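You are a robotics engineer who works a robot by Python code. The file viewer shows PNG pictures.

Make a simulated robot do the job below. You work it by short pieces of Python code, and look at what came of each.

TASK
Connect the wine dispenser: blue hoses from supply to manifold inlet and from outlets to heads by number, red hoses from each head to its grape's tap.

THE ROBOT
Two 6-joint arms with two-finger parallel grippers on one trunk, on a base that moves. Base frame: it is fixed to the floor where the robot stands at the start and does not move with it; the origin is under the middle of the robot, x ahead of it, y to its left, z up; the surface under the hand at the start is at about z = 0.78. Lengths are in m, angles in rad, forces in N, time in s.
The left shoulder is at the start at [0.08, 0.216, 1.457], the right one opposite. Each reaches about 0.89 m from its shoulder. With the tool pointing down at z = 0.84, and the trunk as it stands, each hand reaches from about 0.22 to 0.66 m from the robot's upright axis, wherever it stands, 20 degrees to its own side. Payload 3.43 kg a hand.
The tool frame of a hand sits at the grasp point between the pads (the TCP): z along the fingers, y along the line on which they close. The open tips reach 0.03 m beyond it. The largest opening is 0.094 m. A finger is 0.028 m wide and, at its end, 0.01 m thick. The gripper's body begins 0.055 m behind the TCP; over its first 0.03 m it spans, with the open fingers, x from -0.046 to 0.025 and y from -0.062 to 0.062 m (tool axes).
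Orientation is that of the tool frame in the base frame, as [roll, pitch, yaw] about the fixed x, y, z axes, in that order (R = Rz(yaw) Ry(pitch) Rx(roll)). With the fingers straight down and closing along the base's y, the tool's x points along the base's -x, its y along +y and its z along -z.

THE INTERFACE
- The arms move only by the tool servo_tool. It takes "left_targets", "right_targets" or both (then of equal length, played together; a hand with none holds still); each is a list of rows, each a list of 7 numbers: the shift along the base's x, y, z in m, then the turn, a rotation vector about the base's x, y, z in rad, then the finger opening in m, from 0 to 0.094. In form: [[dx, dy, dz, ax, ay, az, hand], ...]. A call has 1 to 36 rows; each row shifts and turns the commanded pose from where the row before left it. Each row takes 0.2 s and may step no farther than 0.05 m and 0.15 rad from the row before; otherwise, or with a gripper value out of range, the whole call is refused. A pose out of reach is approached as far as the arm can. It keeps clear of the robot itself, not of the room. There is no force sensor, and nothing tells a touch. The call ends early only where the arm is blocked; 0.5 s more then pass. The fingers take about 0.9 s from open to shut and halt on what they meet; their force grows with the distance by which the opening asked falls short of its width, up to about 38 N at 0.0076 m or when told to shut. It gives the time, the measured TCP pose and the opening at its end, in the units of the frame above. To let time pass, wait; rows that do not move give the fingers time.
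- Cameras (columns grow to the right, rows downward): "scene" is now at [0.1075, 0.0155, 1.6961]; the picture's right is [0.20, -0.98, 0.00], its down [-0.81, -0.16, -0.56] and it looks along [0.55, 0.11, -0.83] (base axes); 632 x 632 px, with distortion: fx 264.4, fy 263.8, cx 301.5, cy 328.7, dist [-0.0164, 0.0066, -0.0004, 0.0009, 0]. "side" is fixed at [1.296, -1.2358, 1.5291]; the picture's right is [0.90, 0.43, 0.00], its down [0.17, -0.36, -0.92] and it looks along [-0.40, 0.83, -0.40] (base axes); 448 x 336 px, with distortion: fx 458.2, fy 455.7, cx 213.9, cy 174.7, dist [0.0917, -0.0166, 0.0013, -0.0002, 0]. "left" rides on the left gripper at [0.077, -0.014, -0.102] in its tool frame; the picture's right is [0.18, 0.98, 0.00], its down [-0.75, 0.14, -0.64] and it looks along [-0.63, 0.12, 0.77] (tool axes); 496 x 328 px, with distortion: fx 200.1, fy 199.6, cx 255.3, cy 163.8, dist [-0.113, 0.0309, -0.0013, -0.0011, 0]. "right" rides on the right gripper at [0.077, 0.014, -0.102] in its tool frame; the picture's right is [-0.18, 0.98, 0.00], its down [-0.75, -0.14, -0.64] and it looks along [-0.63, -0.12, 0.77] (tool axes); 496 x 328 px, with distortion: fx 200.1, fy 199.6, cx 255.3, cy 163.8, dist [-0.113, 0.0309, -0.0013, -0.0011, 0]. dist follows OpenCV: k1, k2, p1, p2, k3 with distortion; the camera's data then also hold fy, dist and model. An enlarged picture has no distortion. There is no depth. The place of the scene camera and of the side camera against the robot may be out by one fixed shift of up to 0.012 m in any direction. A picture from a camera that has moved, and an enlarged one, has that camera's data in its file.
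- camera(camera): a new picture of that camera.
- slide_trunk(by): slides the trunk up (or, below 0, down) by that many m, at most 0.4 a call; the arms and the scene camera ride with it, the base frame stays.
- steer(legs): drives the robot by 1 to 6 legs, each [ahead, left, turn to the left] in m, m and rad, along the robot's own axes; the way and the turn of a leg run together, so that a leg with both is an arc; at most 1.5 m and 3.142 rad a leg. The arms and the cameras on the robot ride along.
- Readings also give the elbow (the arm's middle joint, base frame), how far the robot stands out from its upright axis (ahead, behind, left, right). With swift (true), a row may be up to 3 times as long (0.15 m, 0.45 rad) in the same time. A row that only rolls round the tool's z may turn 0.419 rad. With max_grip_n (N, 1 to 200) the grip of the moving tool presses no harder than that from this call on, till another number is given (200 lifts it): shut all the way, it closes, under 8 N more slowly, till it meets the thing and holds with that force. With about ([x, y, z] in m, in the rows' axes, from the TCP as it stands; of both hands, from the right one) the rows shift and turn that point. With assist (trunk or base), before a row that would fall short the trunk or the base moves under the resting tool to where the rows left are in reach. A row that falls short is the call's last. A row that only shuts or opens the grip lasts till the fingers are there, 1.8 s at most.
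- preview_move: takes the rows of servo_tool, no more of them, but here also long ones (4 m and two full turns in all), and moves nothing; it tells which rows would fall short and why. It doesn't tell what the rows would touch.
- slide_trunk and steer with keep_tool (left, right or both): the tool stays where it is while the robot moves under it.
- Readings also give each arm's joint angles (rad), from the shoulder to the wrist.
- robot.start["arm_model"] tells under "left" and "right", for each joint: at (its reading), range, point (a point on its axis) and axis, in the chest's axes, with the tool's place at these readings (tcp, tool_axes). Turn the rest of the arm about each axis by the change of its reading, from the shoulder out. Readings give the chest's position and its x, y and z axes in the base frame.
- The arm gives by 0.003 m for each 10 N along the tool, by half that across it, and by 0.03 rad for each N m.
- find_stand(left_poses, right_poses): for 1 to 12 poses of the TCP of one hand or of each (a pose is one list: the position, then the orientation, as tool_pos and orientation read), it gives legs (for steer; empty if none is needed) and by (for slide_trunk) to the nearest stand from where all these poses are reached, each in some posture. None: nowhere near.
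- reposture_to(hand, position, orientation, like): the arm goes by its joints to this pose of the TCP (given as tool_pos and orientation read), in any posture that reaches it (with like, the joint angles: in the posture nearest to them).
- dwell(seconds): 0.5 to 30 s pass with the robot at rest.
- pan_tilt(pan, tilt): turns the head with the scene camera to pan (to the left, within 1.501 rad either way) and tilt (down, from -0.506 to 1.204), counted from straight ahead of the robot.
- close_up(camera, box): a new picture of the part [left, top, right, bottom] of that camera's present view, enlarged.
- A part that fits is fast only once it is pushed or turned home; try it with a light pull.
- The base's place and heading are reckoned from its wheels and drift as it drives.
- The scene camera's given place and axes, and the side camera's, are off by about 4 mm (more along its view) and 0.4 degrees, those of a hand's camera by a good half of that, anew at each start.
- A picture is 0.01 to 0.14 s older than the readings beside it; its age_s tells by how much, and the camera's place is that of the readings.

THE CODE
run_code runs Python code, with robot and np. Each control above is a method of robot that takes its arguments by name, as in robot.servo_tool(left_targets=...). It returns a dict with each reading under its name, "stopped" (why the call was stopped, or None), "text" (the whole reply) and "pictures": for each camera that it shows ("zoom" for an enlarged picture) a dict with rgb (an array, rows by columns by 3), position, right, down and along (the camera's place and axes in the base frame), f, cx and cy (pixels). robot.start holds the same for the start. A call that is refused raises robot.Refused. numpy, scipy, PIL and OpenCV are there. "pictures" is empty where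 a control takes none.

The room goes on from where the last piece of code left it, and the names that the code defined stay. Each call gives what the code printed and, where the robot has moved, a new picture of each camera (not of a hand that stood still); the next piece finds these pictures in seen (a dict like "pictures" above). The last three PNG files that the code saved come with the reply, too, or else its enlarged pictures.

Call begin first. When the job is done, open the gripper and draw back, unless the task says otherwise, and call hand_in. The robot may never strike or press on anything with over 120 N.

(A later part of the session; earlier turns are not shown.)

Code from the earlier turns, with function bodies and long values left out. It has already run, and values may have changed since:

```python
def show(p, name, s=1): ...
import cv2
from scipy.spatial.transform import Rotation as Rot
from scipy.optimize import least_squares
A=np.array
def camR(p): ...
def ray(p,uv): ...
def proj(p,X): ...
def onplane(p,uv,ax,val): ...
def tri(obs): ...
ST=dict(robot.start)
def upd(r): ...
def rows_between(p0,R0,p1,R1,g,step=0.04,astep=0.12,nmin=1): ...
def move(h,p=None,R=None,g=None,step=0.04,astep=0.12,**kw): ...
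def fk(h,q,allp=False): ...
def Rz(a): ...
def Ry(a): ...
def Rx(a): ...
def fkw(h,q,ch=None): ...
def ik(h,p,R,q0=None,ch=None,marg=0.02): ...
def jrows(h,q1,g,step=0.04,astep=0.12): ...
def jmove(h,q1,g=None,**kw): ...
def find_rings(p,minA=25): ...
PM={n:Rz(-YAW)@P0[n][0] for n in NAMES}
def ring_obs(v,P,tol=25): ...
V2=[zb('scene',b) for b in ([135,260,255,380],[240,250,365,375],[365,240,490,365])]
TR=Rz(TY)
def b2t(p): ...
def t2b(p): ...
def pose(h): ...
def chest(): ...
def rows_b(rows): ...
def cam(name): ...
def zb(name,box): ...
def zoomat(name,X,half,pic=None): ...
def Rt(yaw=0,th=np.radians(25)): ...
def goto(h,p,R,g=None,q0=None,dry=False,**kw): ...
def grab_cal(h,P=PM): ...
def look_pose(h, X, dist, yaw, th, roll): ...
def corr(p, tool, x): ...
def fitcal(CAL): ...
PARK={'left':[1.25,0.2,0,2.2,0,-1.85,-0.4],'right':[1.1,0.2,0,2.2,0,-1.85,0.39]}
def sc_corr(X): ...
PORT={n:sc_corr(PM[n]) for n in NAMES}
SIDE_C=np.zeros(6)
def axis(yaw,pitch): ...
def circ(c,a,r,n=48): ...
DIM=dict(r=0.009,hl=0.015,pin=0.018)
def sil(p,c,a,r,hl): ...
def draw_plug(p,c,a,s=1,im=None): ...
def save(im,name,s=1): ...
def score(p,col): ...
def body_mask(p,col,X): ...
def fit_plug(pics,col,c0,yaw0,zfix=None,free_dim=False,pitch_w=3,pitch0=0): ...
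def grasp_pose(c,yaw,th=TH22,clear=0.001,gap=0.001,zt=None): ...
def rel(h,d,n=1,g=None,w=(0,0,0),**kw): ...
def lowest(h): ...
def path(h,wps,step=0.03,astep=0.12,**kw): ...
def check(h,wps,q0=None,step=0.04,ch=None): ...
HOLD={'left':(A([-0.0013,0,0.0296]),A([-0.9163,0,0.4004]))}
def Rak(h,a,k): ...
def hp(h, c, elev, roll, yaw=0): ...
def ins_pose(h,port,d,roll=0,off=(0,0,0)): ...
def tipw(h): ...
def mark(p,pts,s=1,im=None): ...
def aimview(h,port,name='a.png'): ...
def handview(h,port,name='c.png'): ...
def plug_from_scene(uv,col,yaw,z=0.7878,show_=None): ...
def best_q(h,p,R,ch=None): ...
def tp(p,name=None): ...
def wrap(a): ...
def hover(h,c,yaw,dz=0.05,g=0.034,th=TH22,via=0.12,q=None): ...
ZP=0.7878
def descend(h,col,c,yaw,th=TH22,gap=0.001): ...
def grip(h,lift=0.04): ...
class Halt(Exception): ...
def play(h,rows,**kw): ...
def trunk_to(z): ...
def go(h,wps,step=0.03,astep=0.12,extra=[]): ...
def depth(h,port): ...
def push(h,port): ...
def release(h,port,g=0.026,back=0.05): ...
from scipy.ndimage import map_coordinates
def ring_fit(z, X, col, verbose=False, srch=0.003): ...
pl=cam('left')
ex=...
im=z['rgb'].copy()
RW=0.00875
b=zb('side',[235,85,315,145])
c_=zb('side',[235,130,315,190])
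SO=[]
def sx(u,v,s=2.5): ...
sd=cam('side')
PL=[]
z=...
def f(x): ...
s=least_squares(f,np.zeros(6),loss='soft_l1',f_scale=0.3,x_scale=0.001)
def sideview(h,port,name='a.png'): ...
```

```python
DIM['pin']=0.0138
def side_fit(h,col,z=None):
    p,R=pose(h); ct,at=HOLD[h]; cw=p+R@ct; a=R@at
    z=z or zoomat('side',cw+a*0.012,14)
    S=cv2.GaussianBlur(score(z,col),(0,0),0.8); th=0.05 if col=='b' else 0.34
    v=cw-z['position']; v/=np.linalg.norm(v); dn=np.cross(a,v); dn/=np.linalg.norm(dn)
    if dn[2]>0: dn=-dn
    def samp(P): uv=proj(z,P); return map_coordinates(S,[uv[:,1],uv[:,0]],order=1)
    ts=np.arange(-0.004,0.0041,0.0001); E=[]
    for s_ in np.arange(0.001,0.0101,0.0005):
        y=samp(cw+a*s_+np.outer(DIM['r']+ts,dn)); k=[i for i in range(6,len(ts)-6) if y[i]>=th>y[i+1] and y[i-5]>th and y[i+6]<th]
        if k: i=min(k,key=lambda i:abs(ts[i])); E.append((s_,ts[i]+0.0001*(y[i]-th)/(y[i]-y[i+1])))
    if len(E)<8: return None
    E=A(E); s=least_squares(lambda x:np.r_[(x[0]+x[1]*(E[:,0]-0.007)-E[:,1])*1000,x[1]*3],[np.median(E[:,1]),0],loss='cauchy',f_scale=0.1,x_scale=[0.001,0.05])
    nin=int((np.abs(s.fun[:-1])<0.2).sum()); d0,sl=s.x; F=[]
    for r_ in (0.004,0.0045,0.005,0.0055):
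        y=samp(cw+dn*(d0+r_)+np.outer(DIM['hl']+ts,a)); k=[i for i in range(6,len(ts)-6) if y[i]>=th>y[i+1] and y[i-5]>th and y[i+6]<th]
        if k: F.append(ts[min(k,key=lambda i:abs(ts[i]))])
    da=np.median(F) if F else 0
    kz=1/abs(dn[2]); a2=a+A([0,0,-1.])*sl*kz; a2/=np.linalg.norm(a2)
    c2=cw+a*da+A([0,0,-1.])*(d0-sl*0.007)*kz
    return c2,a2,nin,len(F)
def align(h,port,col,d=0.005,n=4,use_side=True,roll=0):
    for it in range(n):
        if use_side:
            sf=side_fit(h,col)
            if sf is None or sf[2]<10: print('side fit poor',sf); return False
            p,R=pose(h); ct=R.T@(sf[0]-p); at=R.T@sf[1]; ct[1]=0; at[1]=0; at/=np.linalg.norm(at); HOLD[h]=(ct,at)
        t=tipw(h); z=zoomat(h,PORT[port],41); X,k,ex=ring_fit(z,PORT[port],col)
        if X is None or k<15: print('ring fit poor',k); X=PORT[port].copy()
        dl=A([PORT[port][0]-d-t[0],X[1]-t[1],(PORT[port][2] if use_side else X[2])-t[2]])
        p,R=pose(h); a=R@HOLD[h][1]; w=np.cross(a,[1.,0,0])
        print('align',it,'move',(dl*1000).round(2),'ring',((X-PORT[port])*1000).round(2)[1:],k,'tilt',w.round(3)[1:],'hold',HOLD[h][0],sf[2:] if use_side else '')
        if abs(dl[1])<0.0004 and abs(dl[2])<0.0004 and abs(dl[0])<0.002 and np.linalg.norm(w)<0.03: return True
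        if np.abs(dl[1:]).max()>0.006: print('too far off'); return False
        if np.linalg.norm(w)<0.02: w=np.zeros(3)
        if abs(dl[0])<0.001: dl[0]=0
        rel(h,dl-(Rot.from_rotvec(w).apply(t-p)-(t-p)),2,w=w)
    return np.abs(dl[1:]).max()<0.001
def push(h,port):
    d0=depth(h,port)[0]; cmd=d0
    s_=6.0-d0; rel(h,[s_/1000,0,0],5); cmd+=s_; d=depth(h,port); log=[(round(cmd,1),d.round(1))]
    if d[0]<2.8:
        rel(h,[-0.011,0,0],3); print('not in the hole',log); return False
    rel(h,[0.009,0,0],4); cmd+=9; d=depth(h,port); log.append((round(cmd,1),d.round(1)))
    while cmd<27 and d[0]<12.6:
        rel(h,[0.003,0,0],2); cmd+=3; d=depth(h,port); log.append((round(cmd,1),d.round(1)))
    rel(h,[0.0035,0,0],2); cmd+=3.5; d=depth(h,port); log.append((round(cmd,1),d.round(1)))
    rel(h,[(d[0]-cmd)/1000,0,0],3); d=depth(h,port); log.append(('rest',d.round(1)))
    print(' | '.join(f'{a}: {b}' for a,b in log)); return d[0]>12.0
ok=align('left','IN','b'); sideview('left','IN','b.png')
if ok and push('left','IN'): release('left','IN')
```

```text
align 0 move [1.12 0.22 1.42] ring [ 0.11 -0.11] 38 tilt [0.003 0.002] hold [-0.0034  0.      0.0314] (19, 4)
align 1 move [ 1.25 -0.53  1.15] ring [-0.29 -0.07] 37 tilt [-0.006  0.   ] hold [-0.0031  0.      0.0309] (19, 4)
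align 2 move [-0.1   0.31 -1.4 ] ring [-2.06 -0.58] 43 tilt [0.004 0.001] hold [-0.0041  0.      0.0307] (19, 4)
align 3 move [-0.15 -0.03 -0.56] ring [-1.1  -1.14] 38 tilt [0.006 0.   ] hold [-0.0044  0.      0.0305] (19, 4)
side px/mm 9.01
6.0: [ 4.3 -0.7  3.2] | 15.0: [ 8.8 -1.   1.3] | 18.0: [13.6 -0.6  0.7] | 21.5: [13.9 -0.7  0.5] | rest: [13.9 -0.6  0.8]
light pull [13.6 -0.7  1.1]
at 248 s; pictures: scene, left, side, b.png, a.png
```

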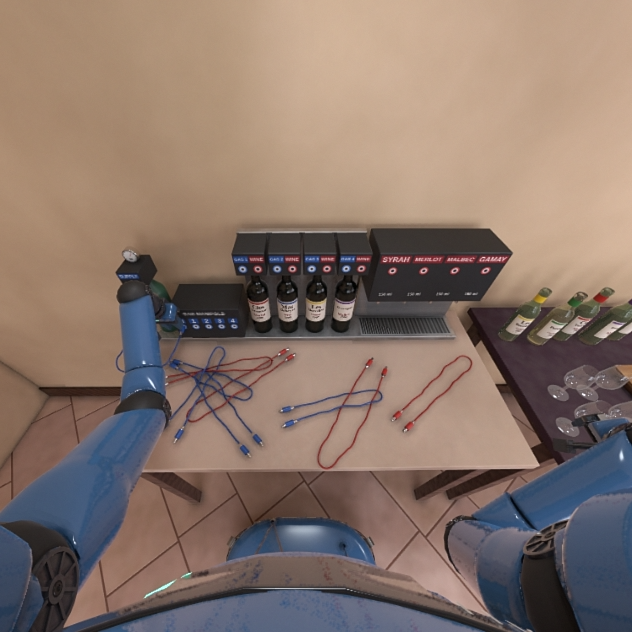

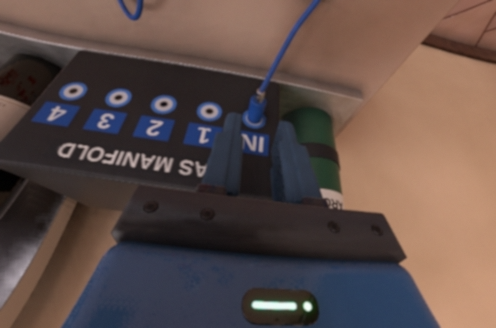

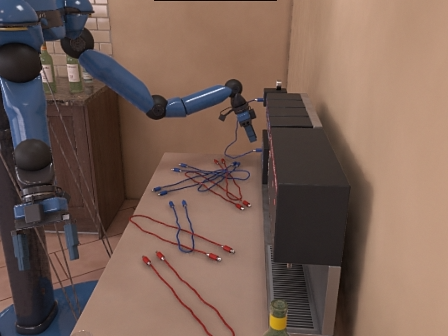

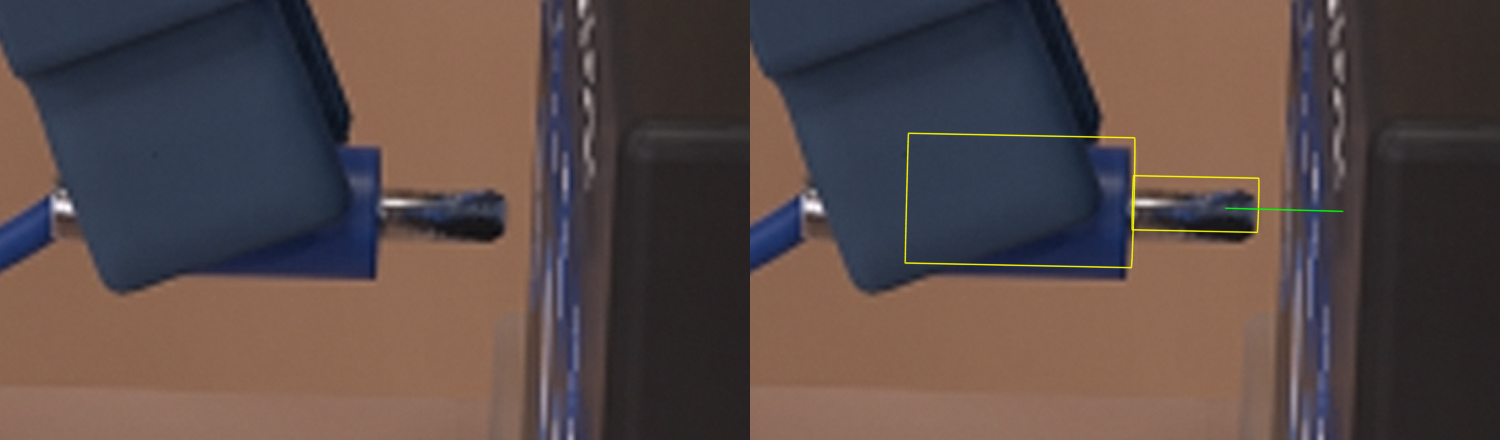

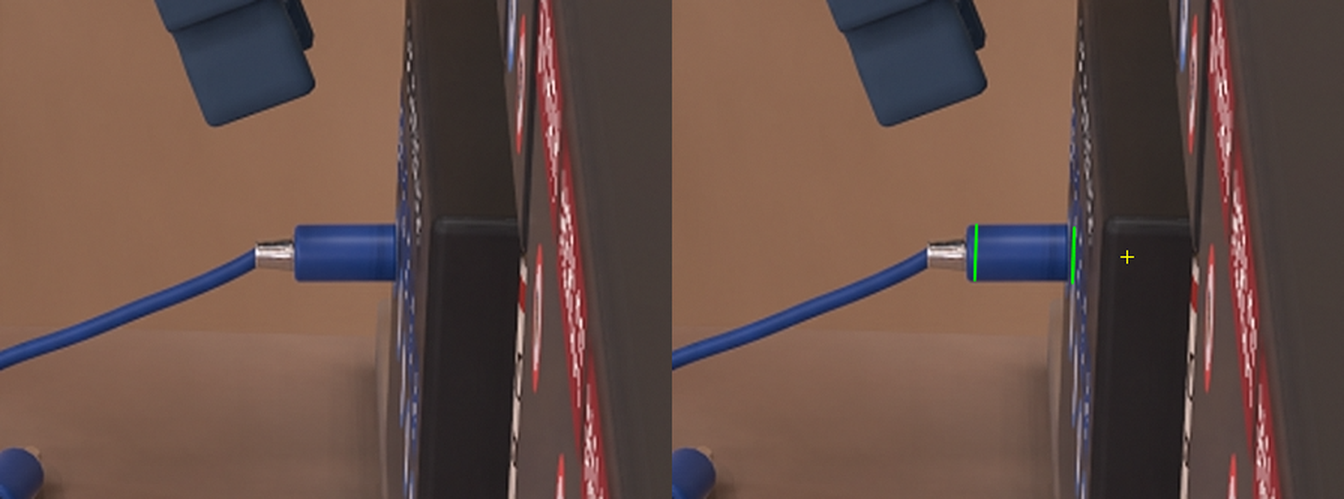

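```python
go('left',[([0.66,0.17,1.0],Rt(0,0.5))])
trunk_to(1.45)
jmove('left',PARK['left'])
def topview(name='a.png',box=None,u=(0.33,0.86),w=(0.42,-0.9),ppm=1150,z=0.785):
    # rectified plan view from scene close-ups
    sc=cam('scene'); H=int((u[1]-u[0])*ppm); W=int((w[0]-w[1])*ppm); out=np.zeros((H,W,3),np.uint8)
    n=max(1,int(np.ceil((w[0]-w[1])/0.5))); ed=np.linspace(0,W,n+1).astype(int)
    for i in range(n):
        jj,ii=np.meshgrid(np.arange(ed[i],ed[i+1]),np.arange(H)); P=np.stack([u[1]-ii/ppm,w[0]-jj/ppm,np.full(ii.shape,z)],-1)
        cs=proj(sc,P[[0,0,-1,-1],[0,-1,0,-1]]); lo=cs.min(0)-4; hi=cs.max(0)+4; m=(lo+hi)/2; hf=(hi-lo).max()/2
        m=np.clip(m,hf,631-hf); zz=zb('scene',[m[0]-hf,m[1]-hf,m[0]+hf,m[1]+hf])
        Xc=(P-zz['position'])@camR(zz); mx=(Xc[...,0]/Xc[...,2]*zz['f']+zz['cx']).astype(np.float32); my=(Xc[...,1]/Xc[...,2]*zz['f']+zz['cy']).astype(np.float32)
        out[:,ed[i]:ed[i+1]]=cv2.remap(zz['rgb'],mx,my,cv2.INTER_CUBIC)
    for ww in np.arange(-0.9,0.45,0.1):
        x=int((w[0]-ww)*ppm)
        if 0<=x<W: cv2.line(out,(x,H-8),(x,H),(255,255,255),1); cv2.putText(out,f'{ww:.1f}',(x-12,H-12),0,0.42,(255,255,255),1,cv2.LINE_AA)
    for uu in np.arange(0.4,0.86,0.1):
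        y=int((u[1]-uu)*ppm)
        if 0<=y<H: cv2.line(out,(0,y),(8,y),(255,255,255),1); cv2.putText(out,f'{uu:.1f}',(10,y+4),0,0.42,(255,255,255),1,cv2.LINE_AA)
    save(out,name); print(f'plan: u={u[1]}-y/{ppm}, w={w[0]}-x/{ppm}')
    return lambda x,y: A([u[1]-y/ppm,w[0]-x/ppm,ZP])
TV=topview(); topview('b.png',u=(0.36,0.82),w=(0.36,-0.22),ppm=2200)
```

```text
plan: u=0.86-y/1150, w=0.42-x/1150
plan: u=0.82-y/2200, w=0.36-x/2200
at 255 s; pictures: scene, right, left, side, a.png, b.png
```

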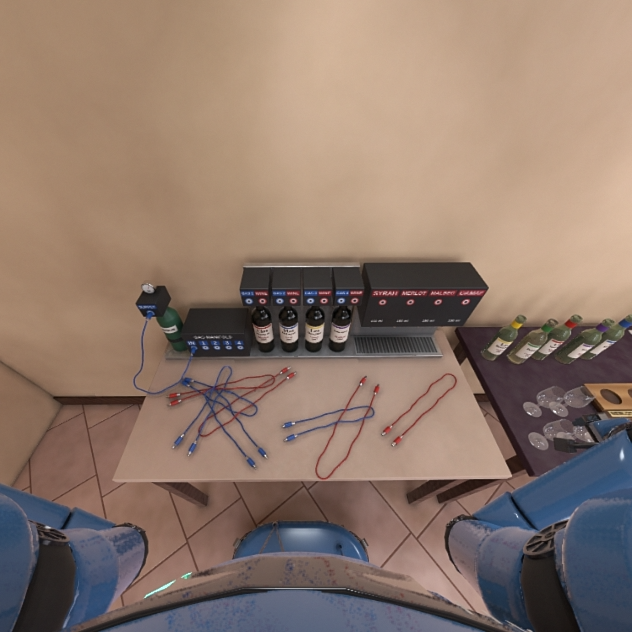

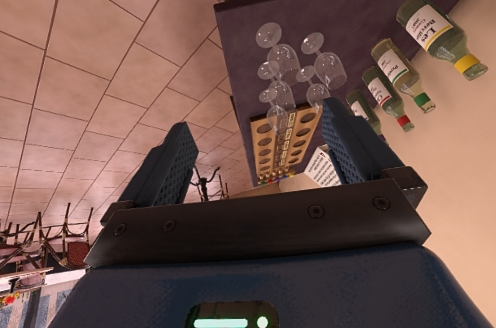

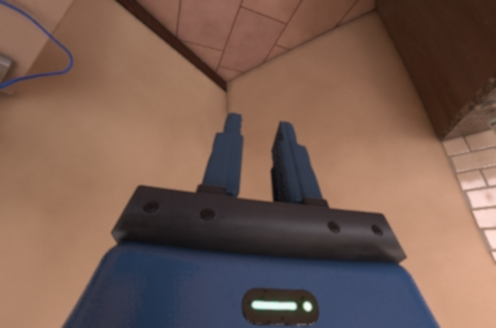

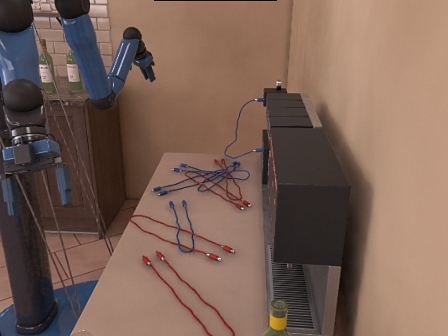

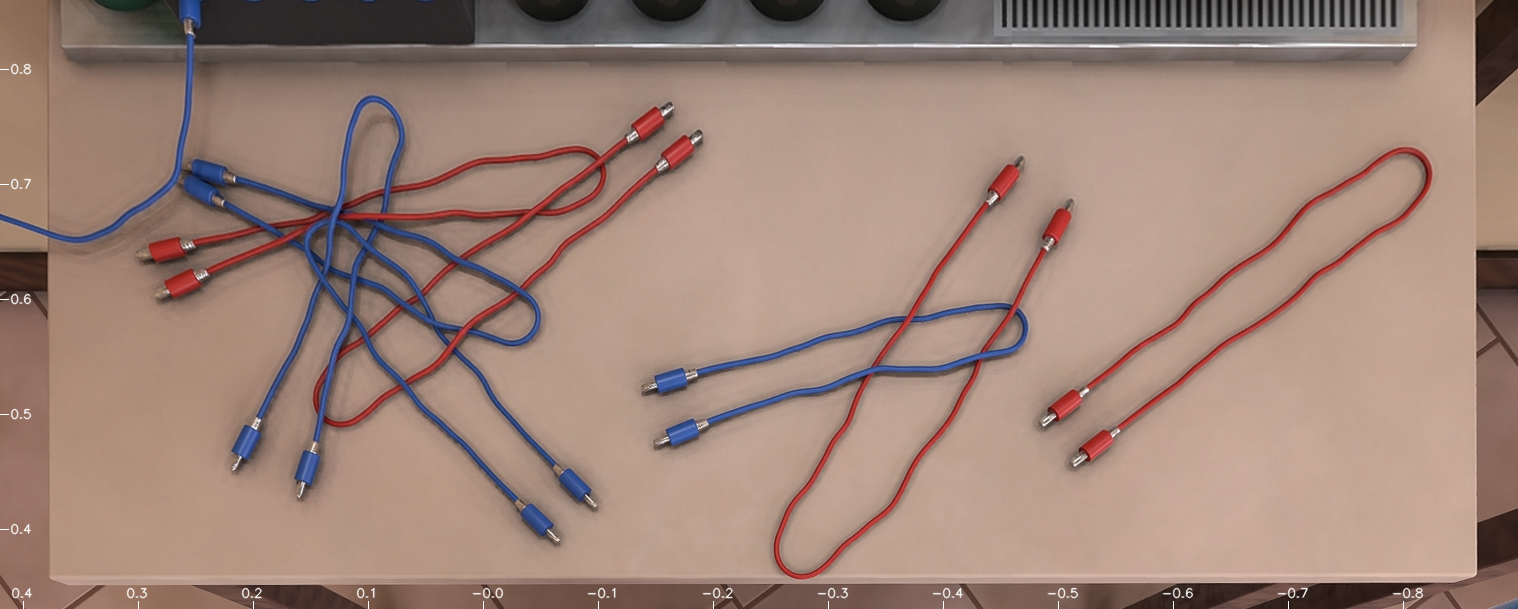

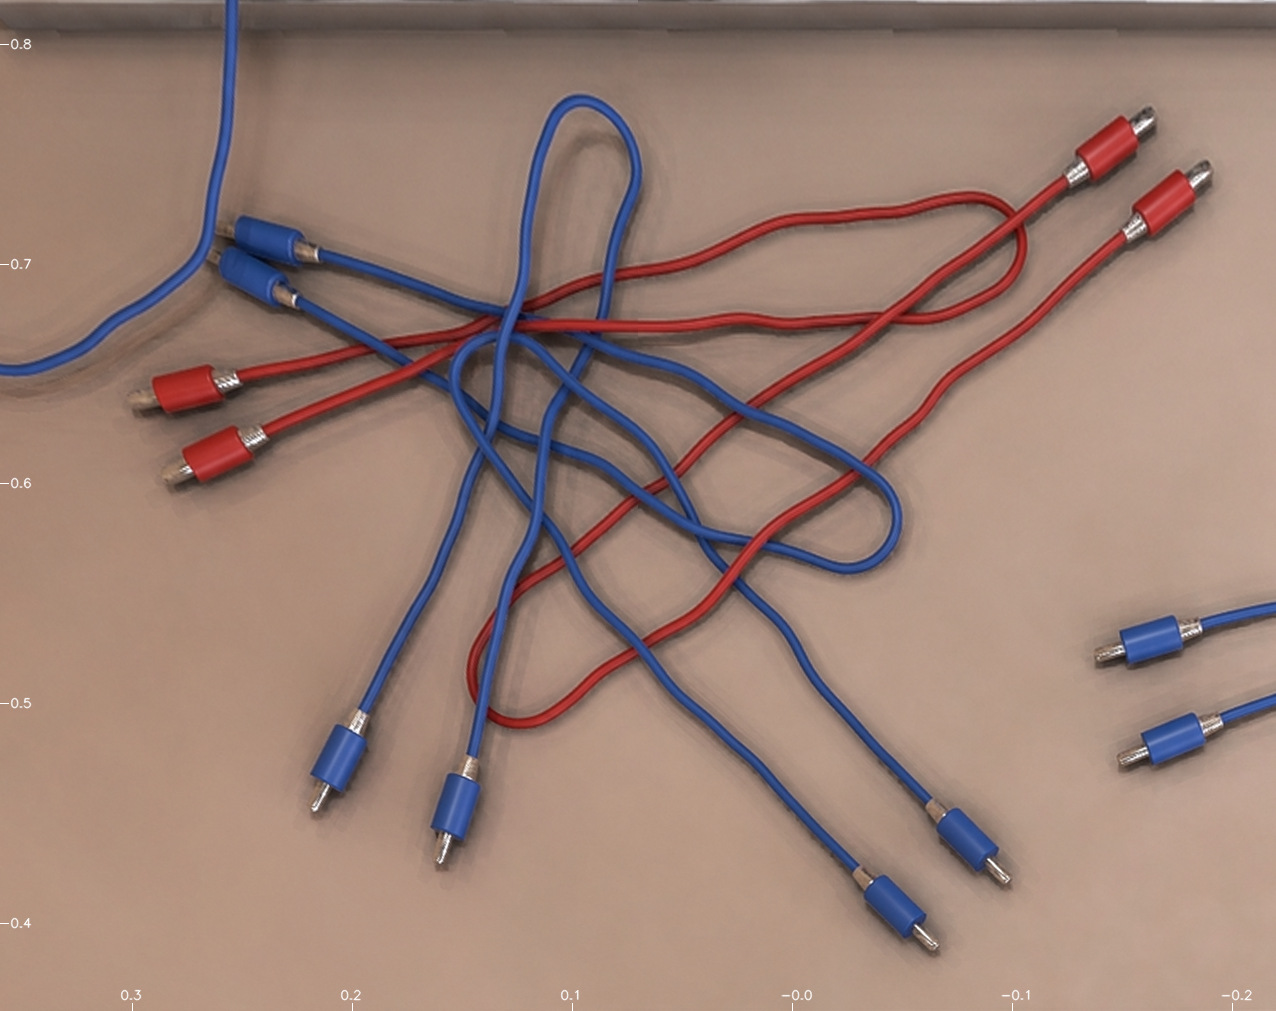

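```python
ZP=0.7872
def plug_at(u,w,col,yaw,show_=None):
    sc=cam('scene'); c=A([u,w,0.7878]); zz=zoomat('scene',c,26,sc)
    x,e=fit_plug([zz],col,c,yaw,0.7878,pitch_w=20); print('scene fit',x[:5],round(e,2))
    if show_: save(draw_plug(zz,x[:3],axis(x[3],x[4])),show_)
    return x[:3],x[3]
c,yaw=plug_at(0.476,0.208,'b',2.71)
trunk_to(1.43)
print(best_q('left',*grasp_pose(c,yaw)))
if hover('left',c,yaw):
    x=descend('left','b',c,yaw)
```

```text
scene fit [0.4745 0.2045 0.7878 2.6904 0.0268] 0.17
[array([ 0.3631,  0.2732,  0.    ,  1.1399, -0.275 , -1.6822,  2.3434])]
move err left [-0.0015  0.0024  0.0024] 0.0044880231782909305 clock: 260.8
left_tool_pos: [0.3842, 0.359, 0.8416]
left_orientation: [3.138, 0.381, -0.086]
left_gripper_width: 0.0344
left_joint angles: [0.368, 0.25, 0.0, 1.262, -0.276, -1.775, 2.311]
left_elbow: [0.2248, 0.1438, 1.0874]
right_tool_pos: [0.6178, -0.6517, 1.1128]
right_orientation: [2.904, 0.505,
hover fit [ 0.4754  0.2047  0.7872  2.6774 -0.0201] 0.09
low fit [ 0.474   0.2046  0.7872  2.6816 -0.0124] 0.1 in tool [-0.0029 -0.      0.0323] [-0.9283  0.0003  0.3719] lowest 0.783
at 263 s; pictures: scene, right, left, side, a.png
```

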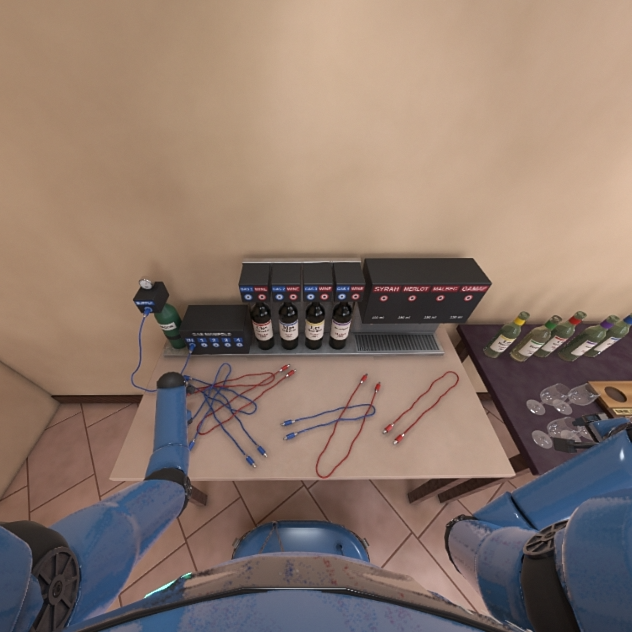

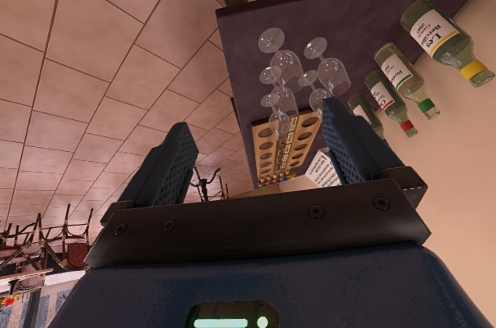

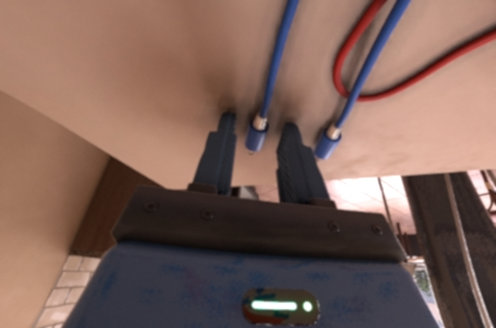

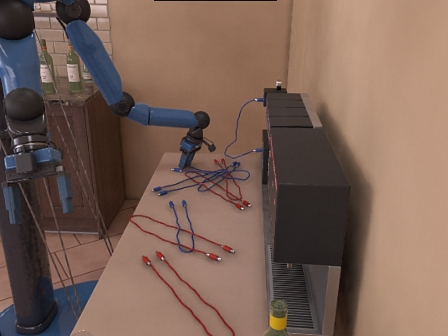

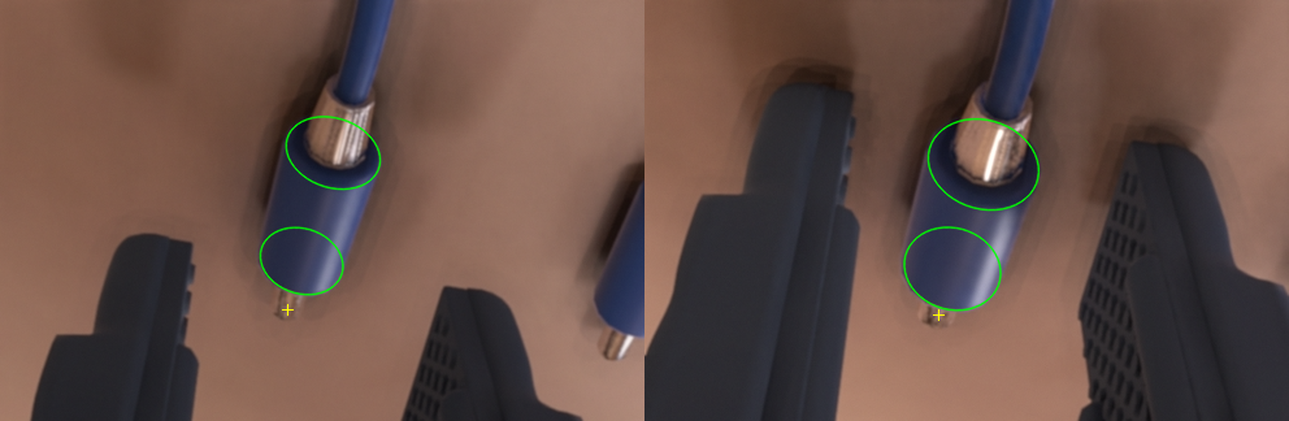

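```python
def settle_low(h,col,c,yaw):
    for it in range(3):
        d=0.7806-lowest(h)
        if abs(d)<0.0007: break
        rel(h,[0,0,d])
    z=zoomat(h,c,55); x,e=fit_plug([z],col,c,yaw,ZP,pitch_w=10)
    if e>0.45: print('low fit poor',e); x=A([*c,yaw,0])
    tp_,tR=pose(h); ct=tR.T@(x[:3]-tp_); at=tR.T@axis(x[3],0)
    print('in tool',ct,at,'lowest',round(lowest(h),4)); ct[1]=0; at[1]=0; HOLD[h]=(ct,at/np.linalg.norm(at))
settle_low('left','b',x[:3],x[3])
grip('left',0.03)
wps=[hp('left',[0.52,0.19,0.86],0,0,2.0),hp('left',[0.57,0.17,0.92],0.1,0,0.9),hp('left',[0.61,0.15,1.0],0.4,0,0.1),hp('left',[0.62,0.13,1.12],0.6,0,0)]
print(go('left',wps,step=0.015,astep=0.1))
show(zb('side',[130,60,300,220]),'a.png',2)
```

```text
in tool [-0.0028  0.0001  0.0296] [-0.9282  0.0071  0.3719] lowest 0.7805
width 0.0136 0.0002
[ 0.4024  0.0128  0.      2.2722  0.3317 -1.3532 -0.3006]
at 273 s; pictures: scene, left, side, b.png, a.png
```

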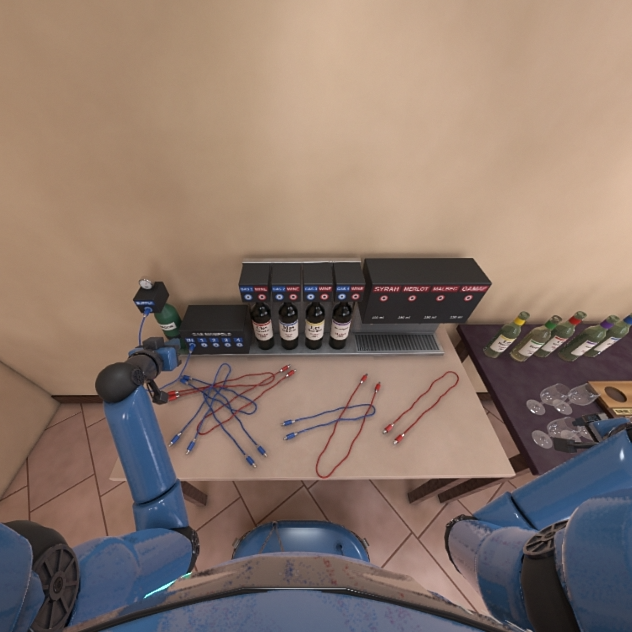

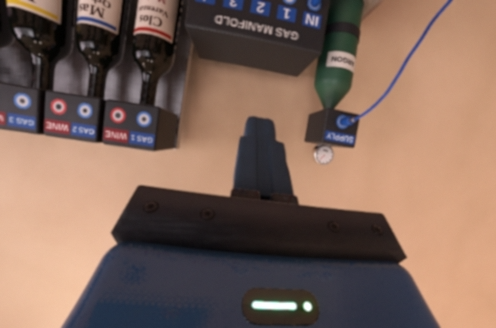

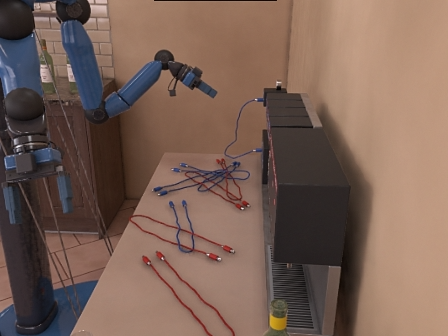

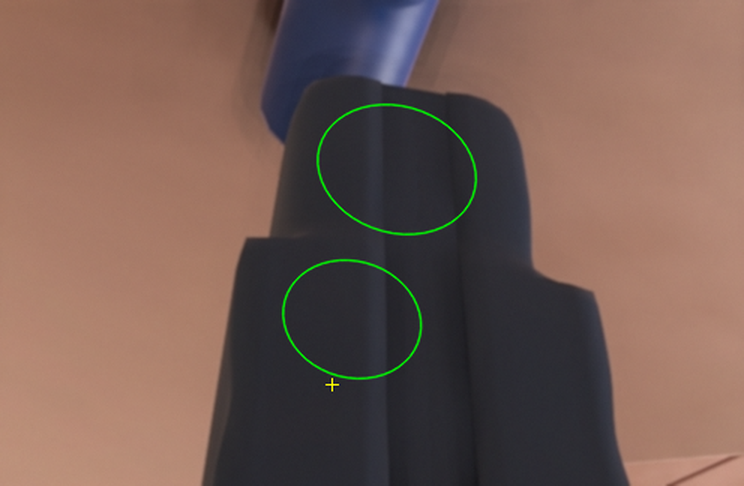

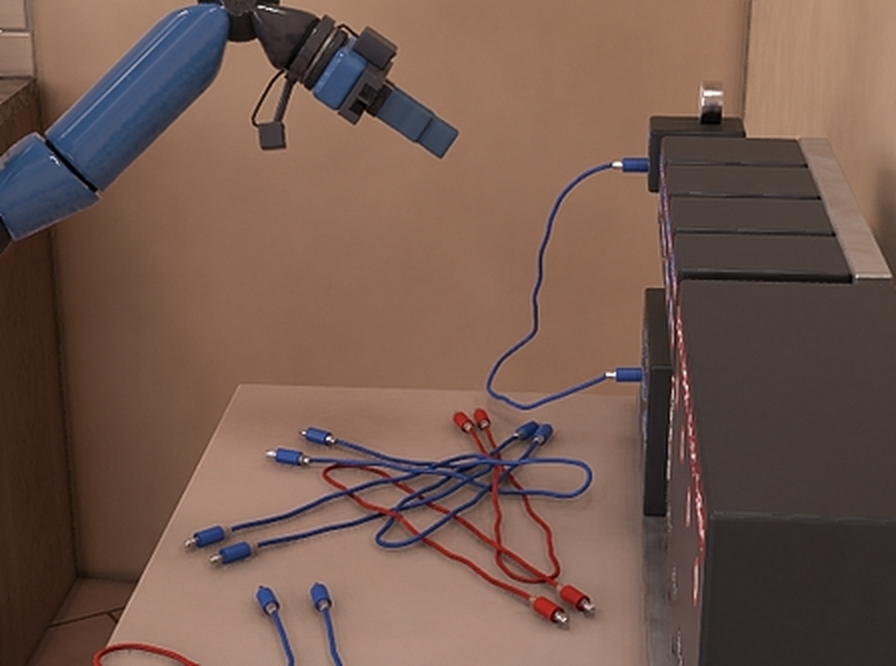

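```python
TH18=np.radians(17)
def grip(h,lift=0.02,N=22):
    rel(h,[0,0,0],g=0.0,max_grip_n=N); rel(h,[0,0,0],2); w0=ST[h+'_gripper_width']
    rel(h,[0,0,lift],3); rel(h,[0,0,0],2); w1=ST[h+'_gripper_width']; print('width',w0,w1)
    p,R=pose(h); ct,at=HOLD[h]; z=zoomat(h,p+R@ct,45); save(draw_plug(z,p+R@ct,R@at),'b.png',1.5)
    if not 0.0125<w1<0.0155: raise Halt('no plug in hand')
    return z
def pick(h,col,c,yaw,th=TH18,gap=0.0,g=0.034,q=None):
    if not hover(h,c,yaw,th=th,g=g,q=q): raise Halt('hover')
    x=descend(h,col,c,yaw,th=th,gap=gap)
    if x is None: raise Halt('descend')
    settle_low(h,col,x[:3],x[3]); return x
jmove('left',[0.9,0.1,0,2.1,0,-1.7,0.3],g=0.034)
topview('c.png',u=(0.36,0.82),w=(0.36,-0.22),ppm=1600)
c,yaw=plug_at(0.474,0.205,'b',2.69)
x=pick('left','b',c,yaw)
grip('left')
```

```text
plan: u=0.82-y/1600, w=0.36-x/1600
scene fit [0.4741 0.2088 0.7878 2.6462 0.064 ] 0.16
hover fit [0.4748 0.2086 0.7872 2.6223 0.0015] 0.07
low fit [ 0.4773  0.2075  0.7872  2.6351 -0.0565] 0.09 in tool [-0.0009 -0.0003  0.0283] [-0.955   0.0102  0.2965] lowest 0.7812
in tool [-0.0009 -0.0003  0.0283] [-0.955   0.0078  0.2965] lowest 0.7812
width 0.0133 0.0133
at 287 s; pictures: scene, left, side, c.png, a.png, b.png
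```

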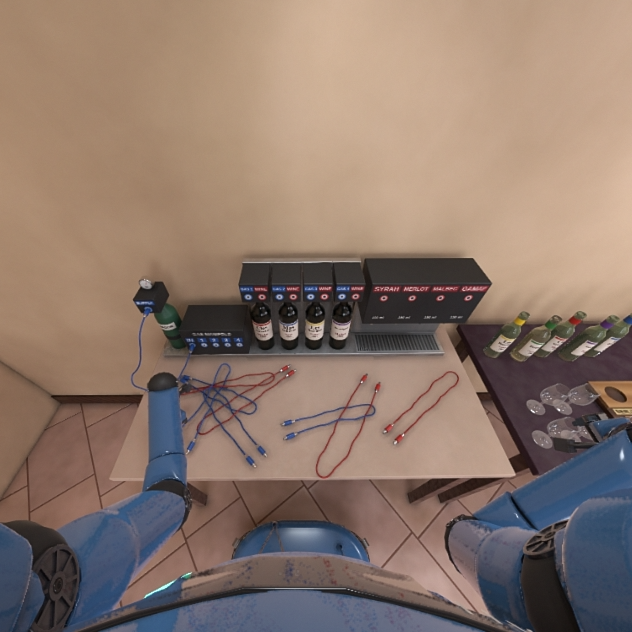

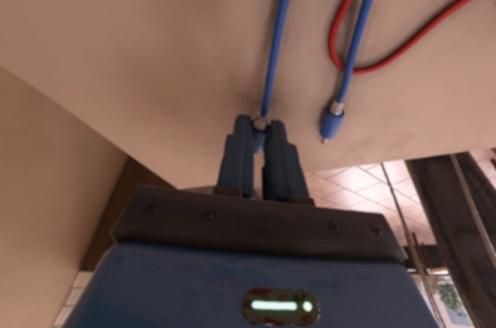

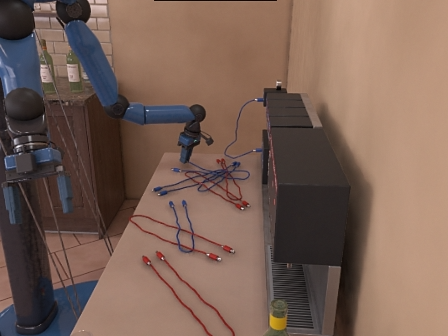

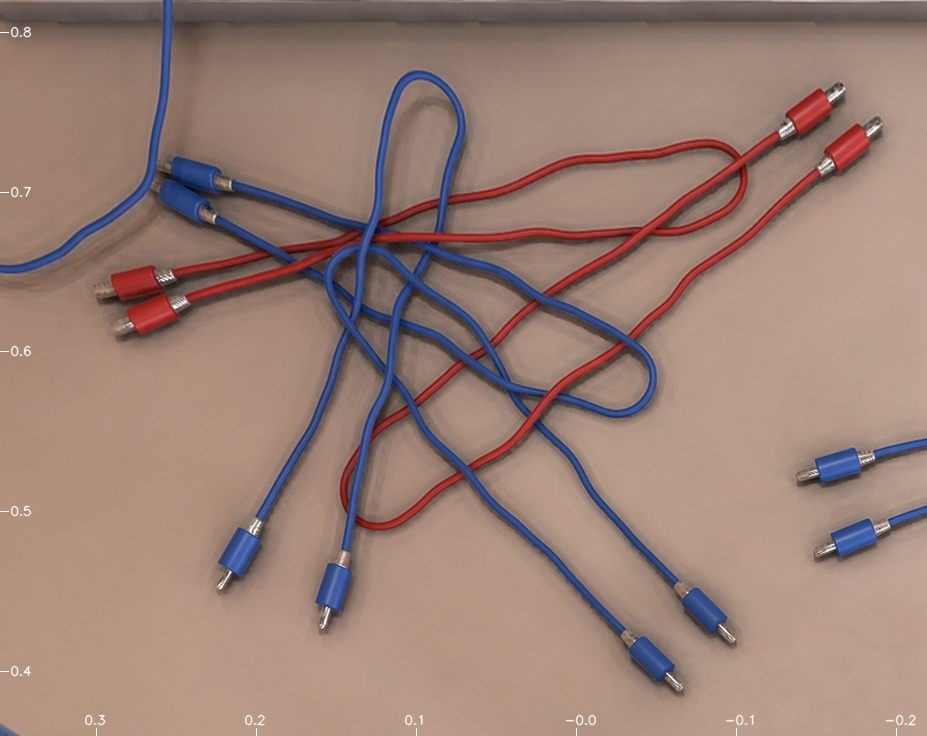

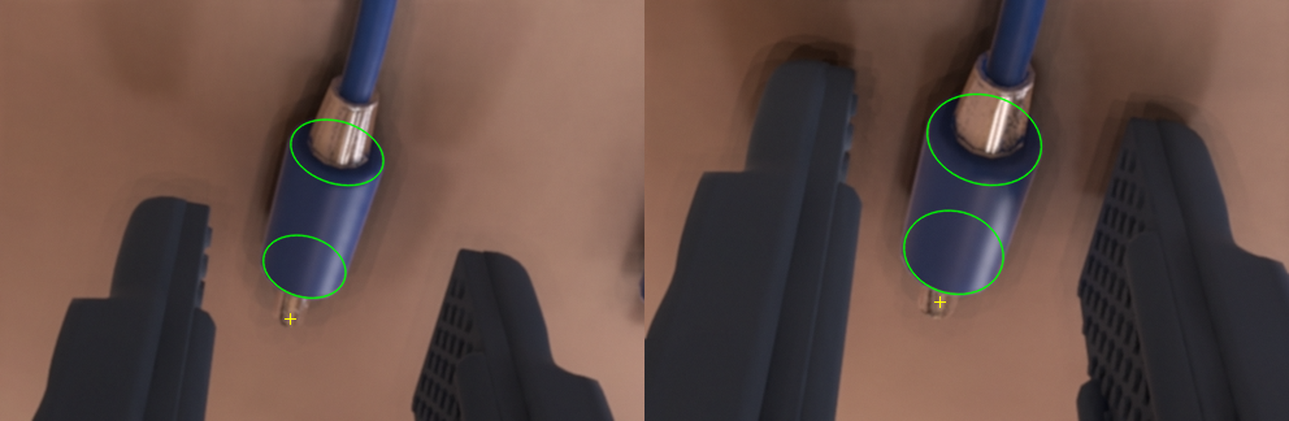

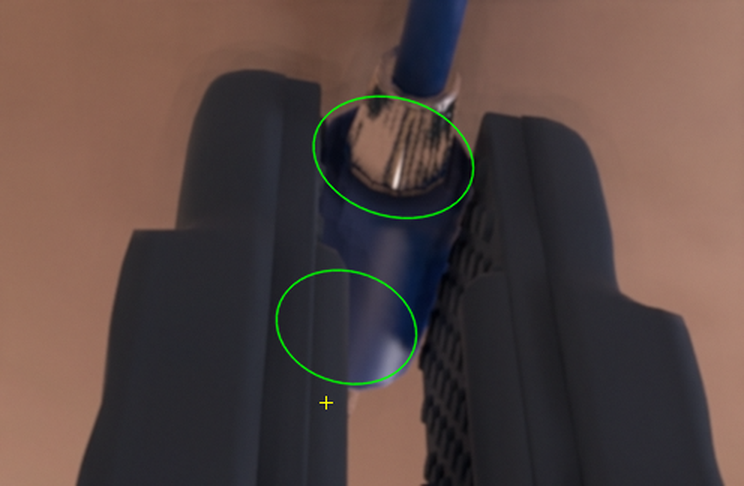

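```python
def held(h):
    w=ST[h+'_gripper_width']
    if not 0.0122<w<0.0155: raise Halt(f'{h} lost the plug {w}')
wps=[hp('left',[0.52,0.19,0.86],0,0,2.0),hp('left',[0.57,0.17,0.92],0.1,0,0.9),hp('left',[0.61,0.15,1.0],0.4,0,0.1)]
print(go('left',wps,step=0.015,astep=0.1)); held('left')
show(zb('side',[130,60,300,220]),'a.png',2)
go('left',[hp('left',[0.62,0.13,1.15],0.6,0,0)],step=0.012); held('left')
show(zb('side',[130,60,300,220]),'b.png',2)
```

```text
[ 0.3753  0.0107  0.      2.0265  0.1742 -1.357  -0.2423]
at 296 s; pictures: scene, left, side, a.png, b.png
```

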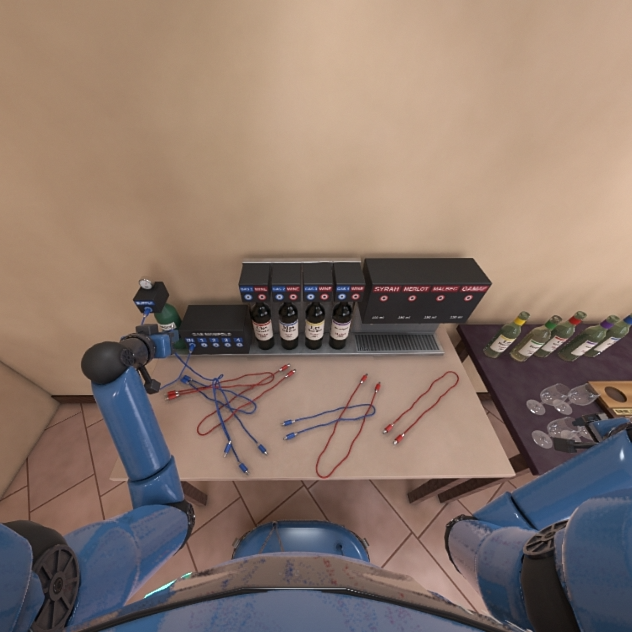

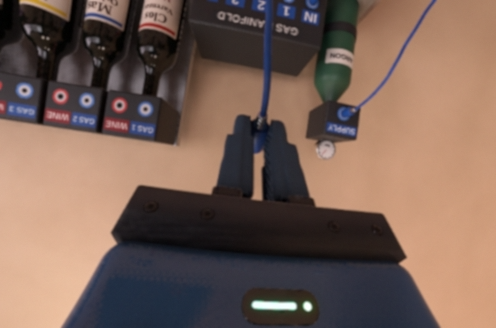

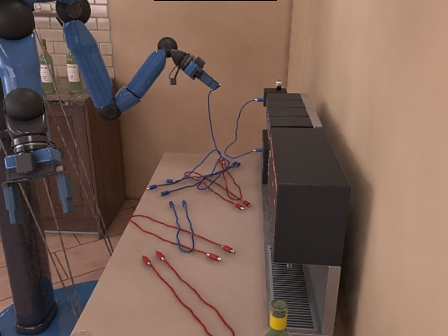

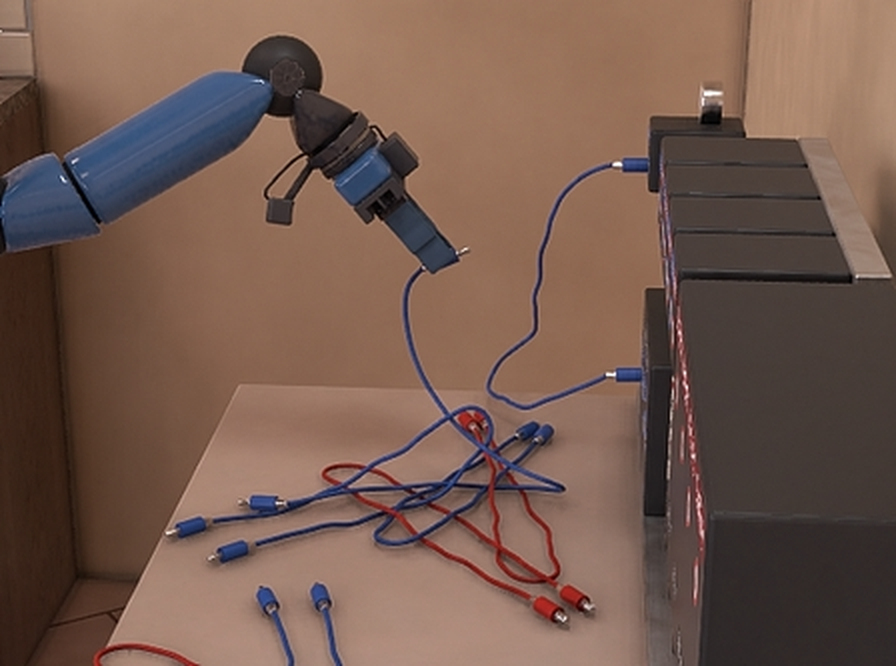

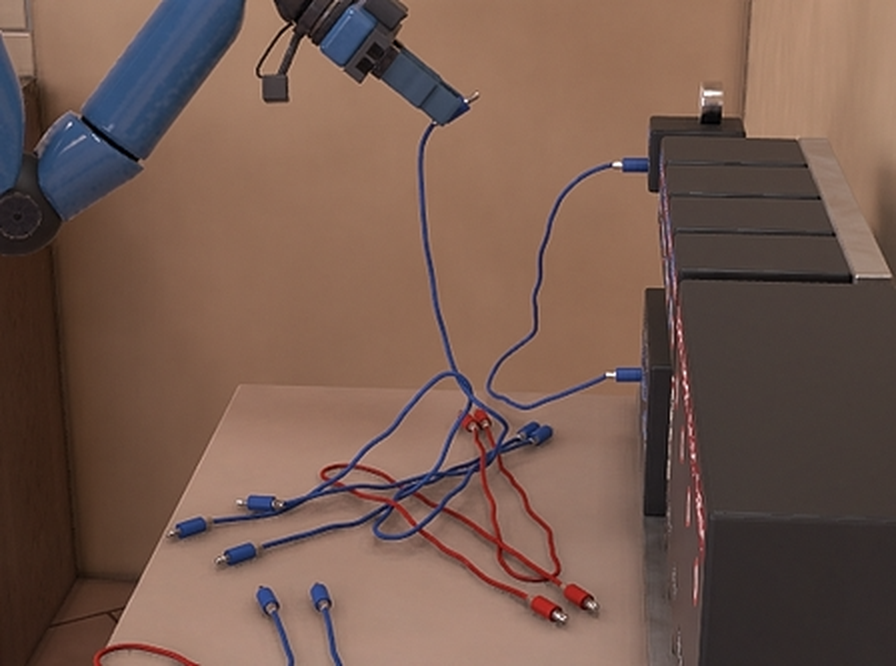

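```python
trunk_to(1.49)
go('left',[hp('left',[0.64,0.12,1.32],0.8,0,0)],step=0.01); held('left')
show(zb('side',[130,60,300,220]),'a.png',2)
go('left',[hp('left',[0.64,0.11,1.42],0.9,0,0)],step=0.01); held('left')
show(zb('side',[130,60,300,220]),'b.png',2)
show(zb('scene',[150,340,320,500]),'c.png',1.5)
```

```text
at 304 s; pictures: scene, right, left, side, a.png, b.png, c.png
```

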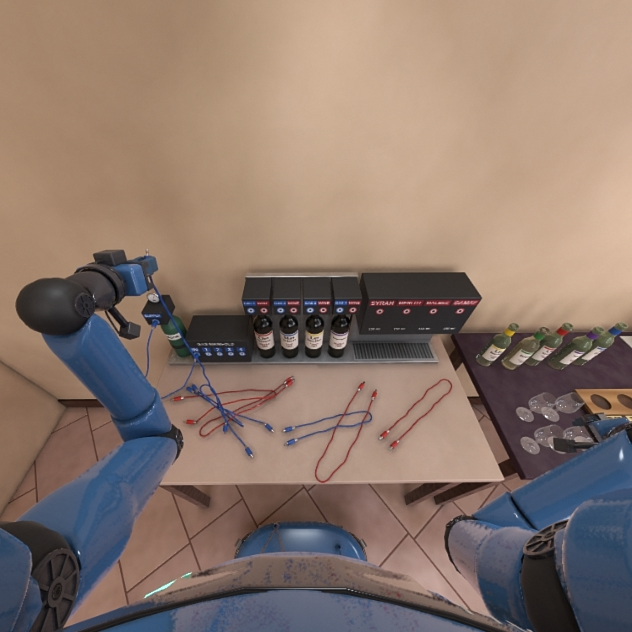

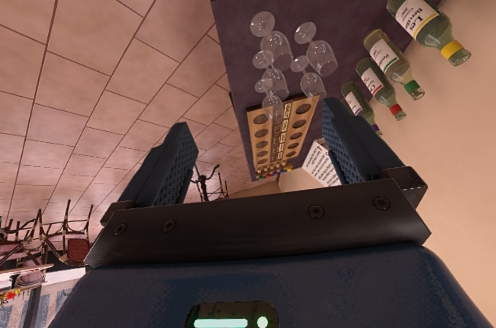

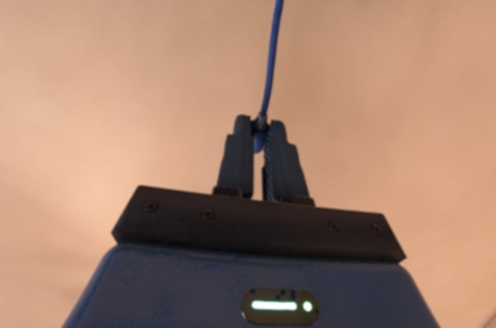

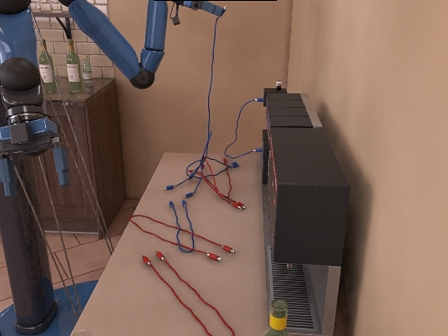

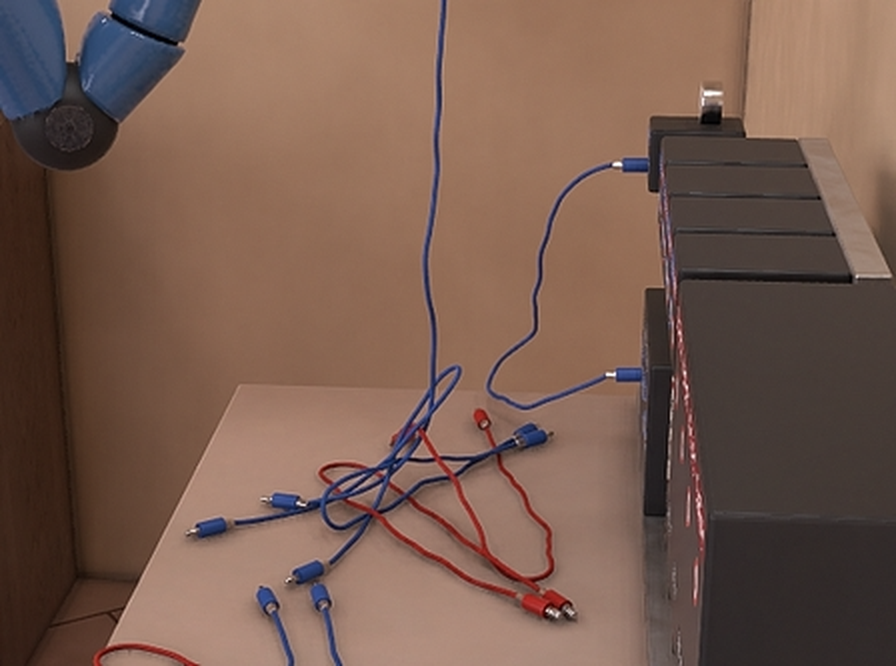

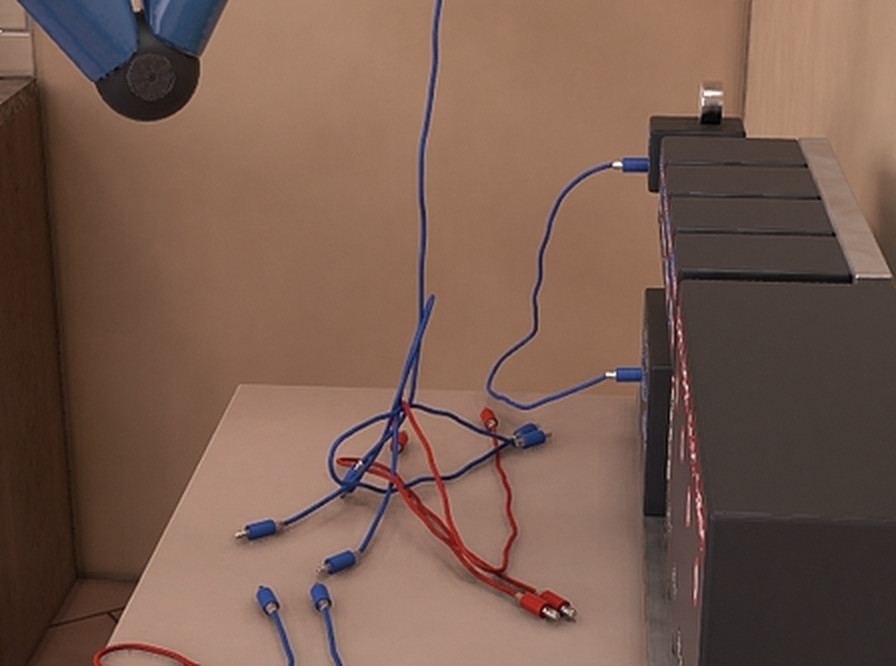

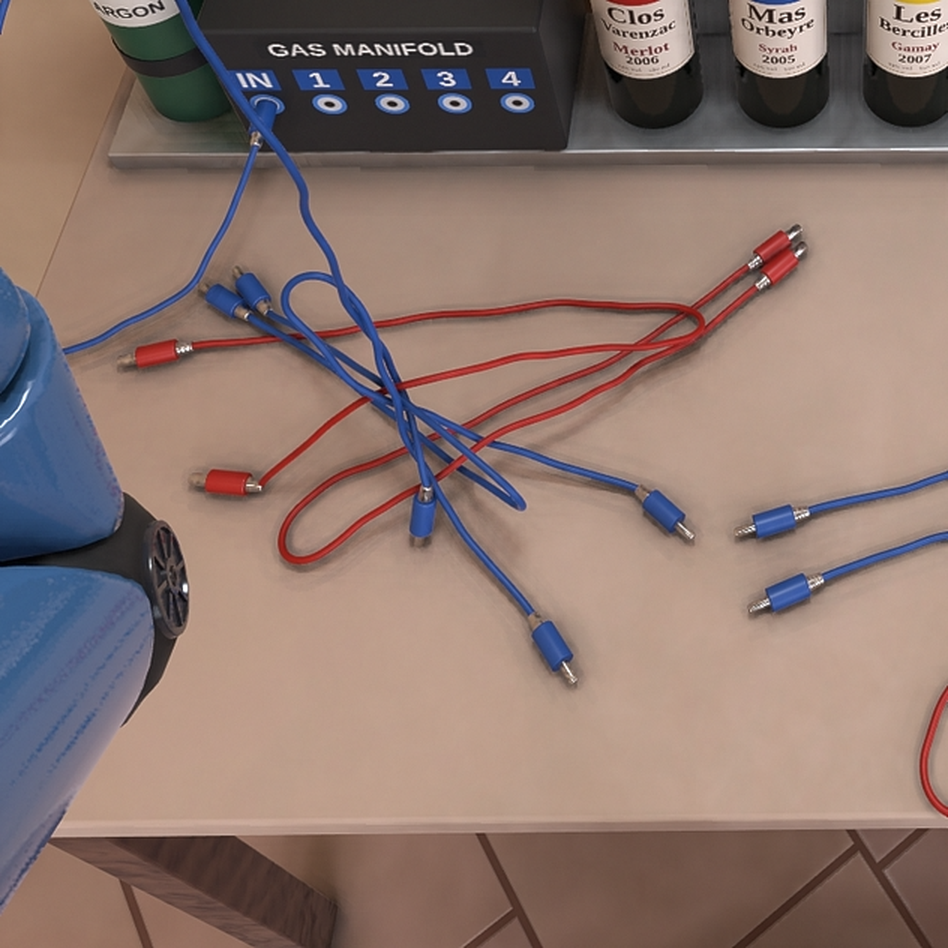

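```python
go('left',[hp('left',[0.66,0.10,1.49],1.0,0,0)],step=0.008); held('left')
show(zb('side',[130,60,300,220]),'a.png',2)
go('left',[hp('left',[0.68,0.09,1.56],1.1,0,0)],step=0.008); held('left')
upd(robot.dwell(seconds=1))
show(zb('side',[130,60,300,220]),'b.png',2)
show(zb('scene',[150,340,320,500]),'c.png',1.5)
```

```text
at 310 s; pictures: scene, left, side, a.png, b.png, c.png
```

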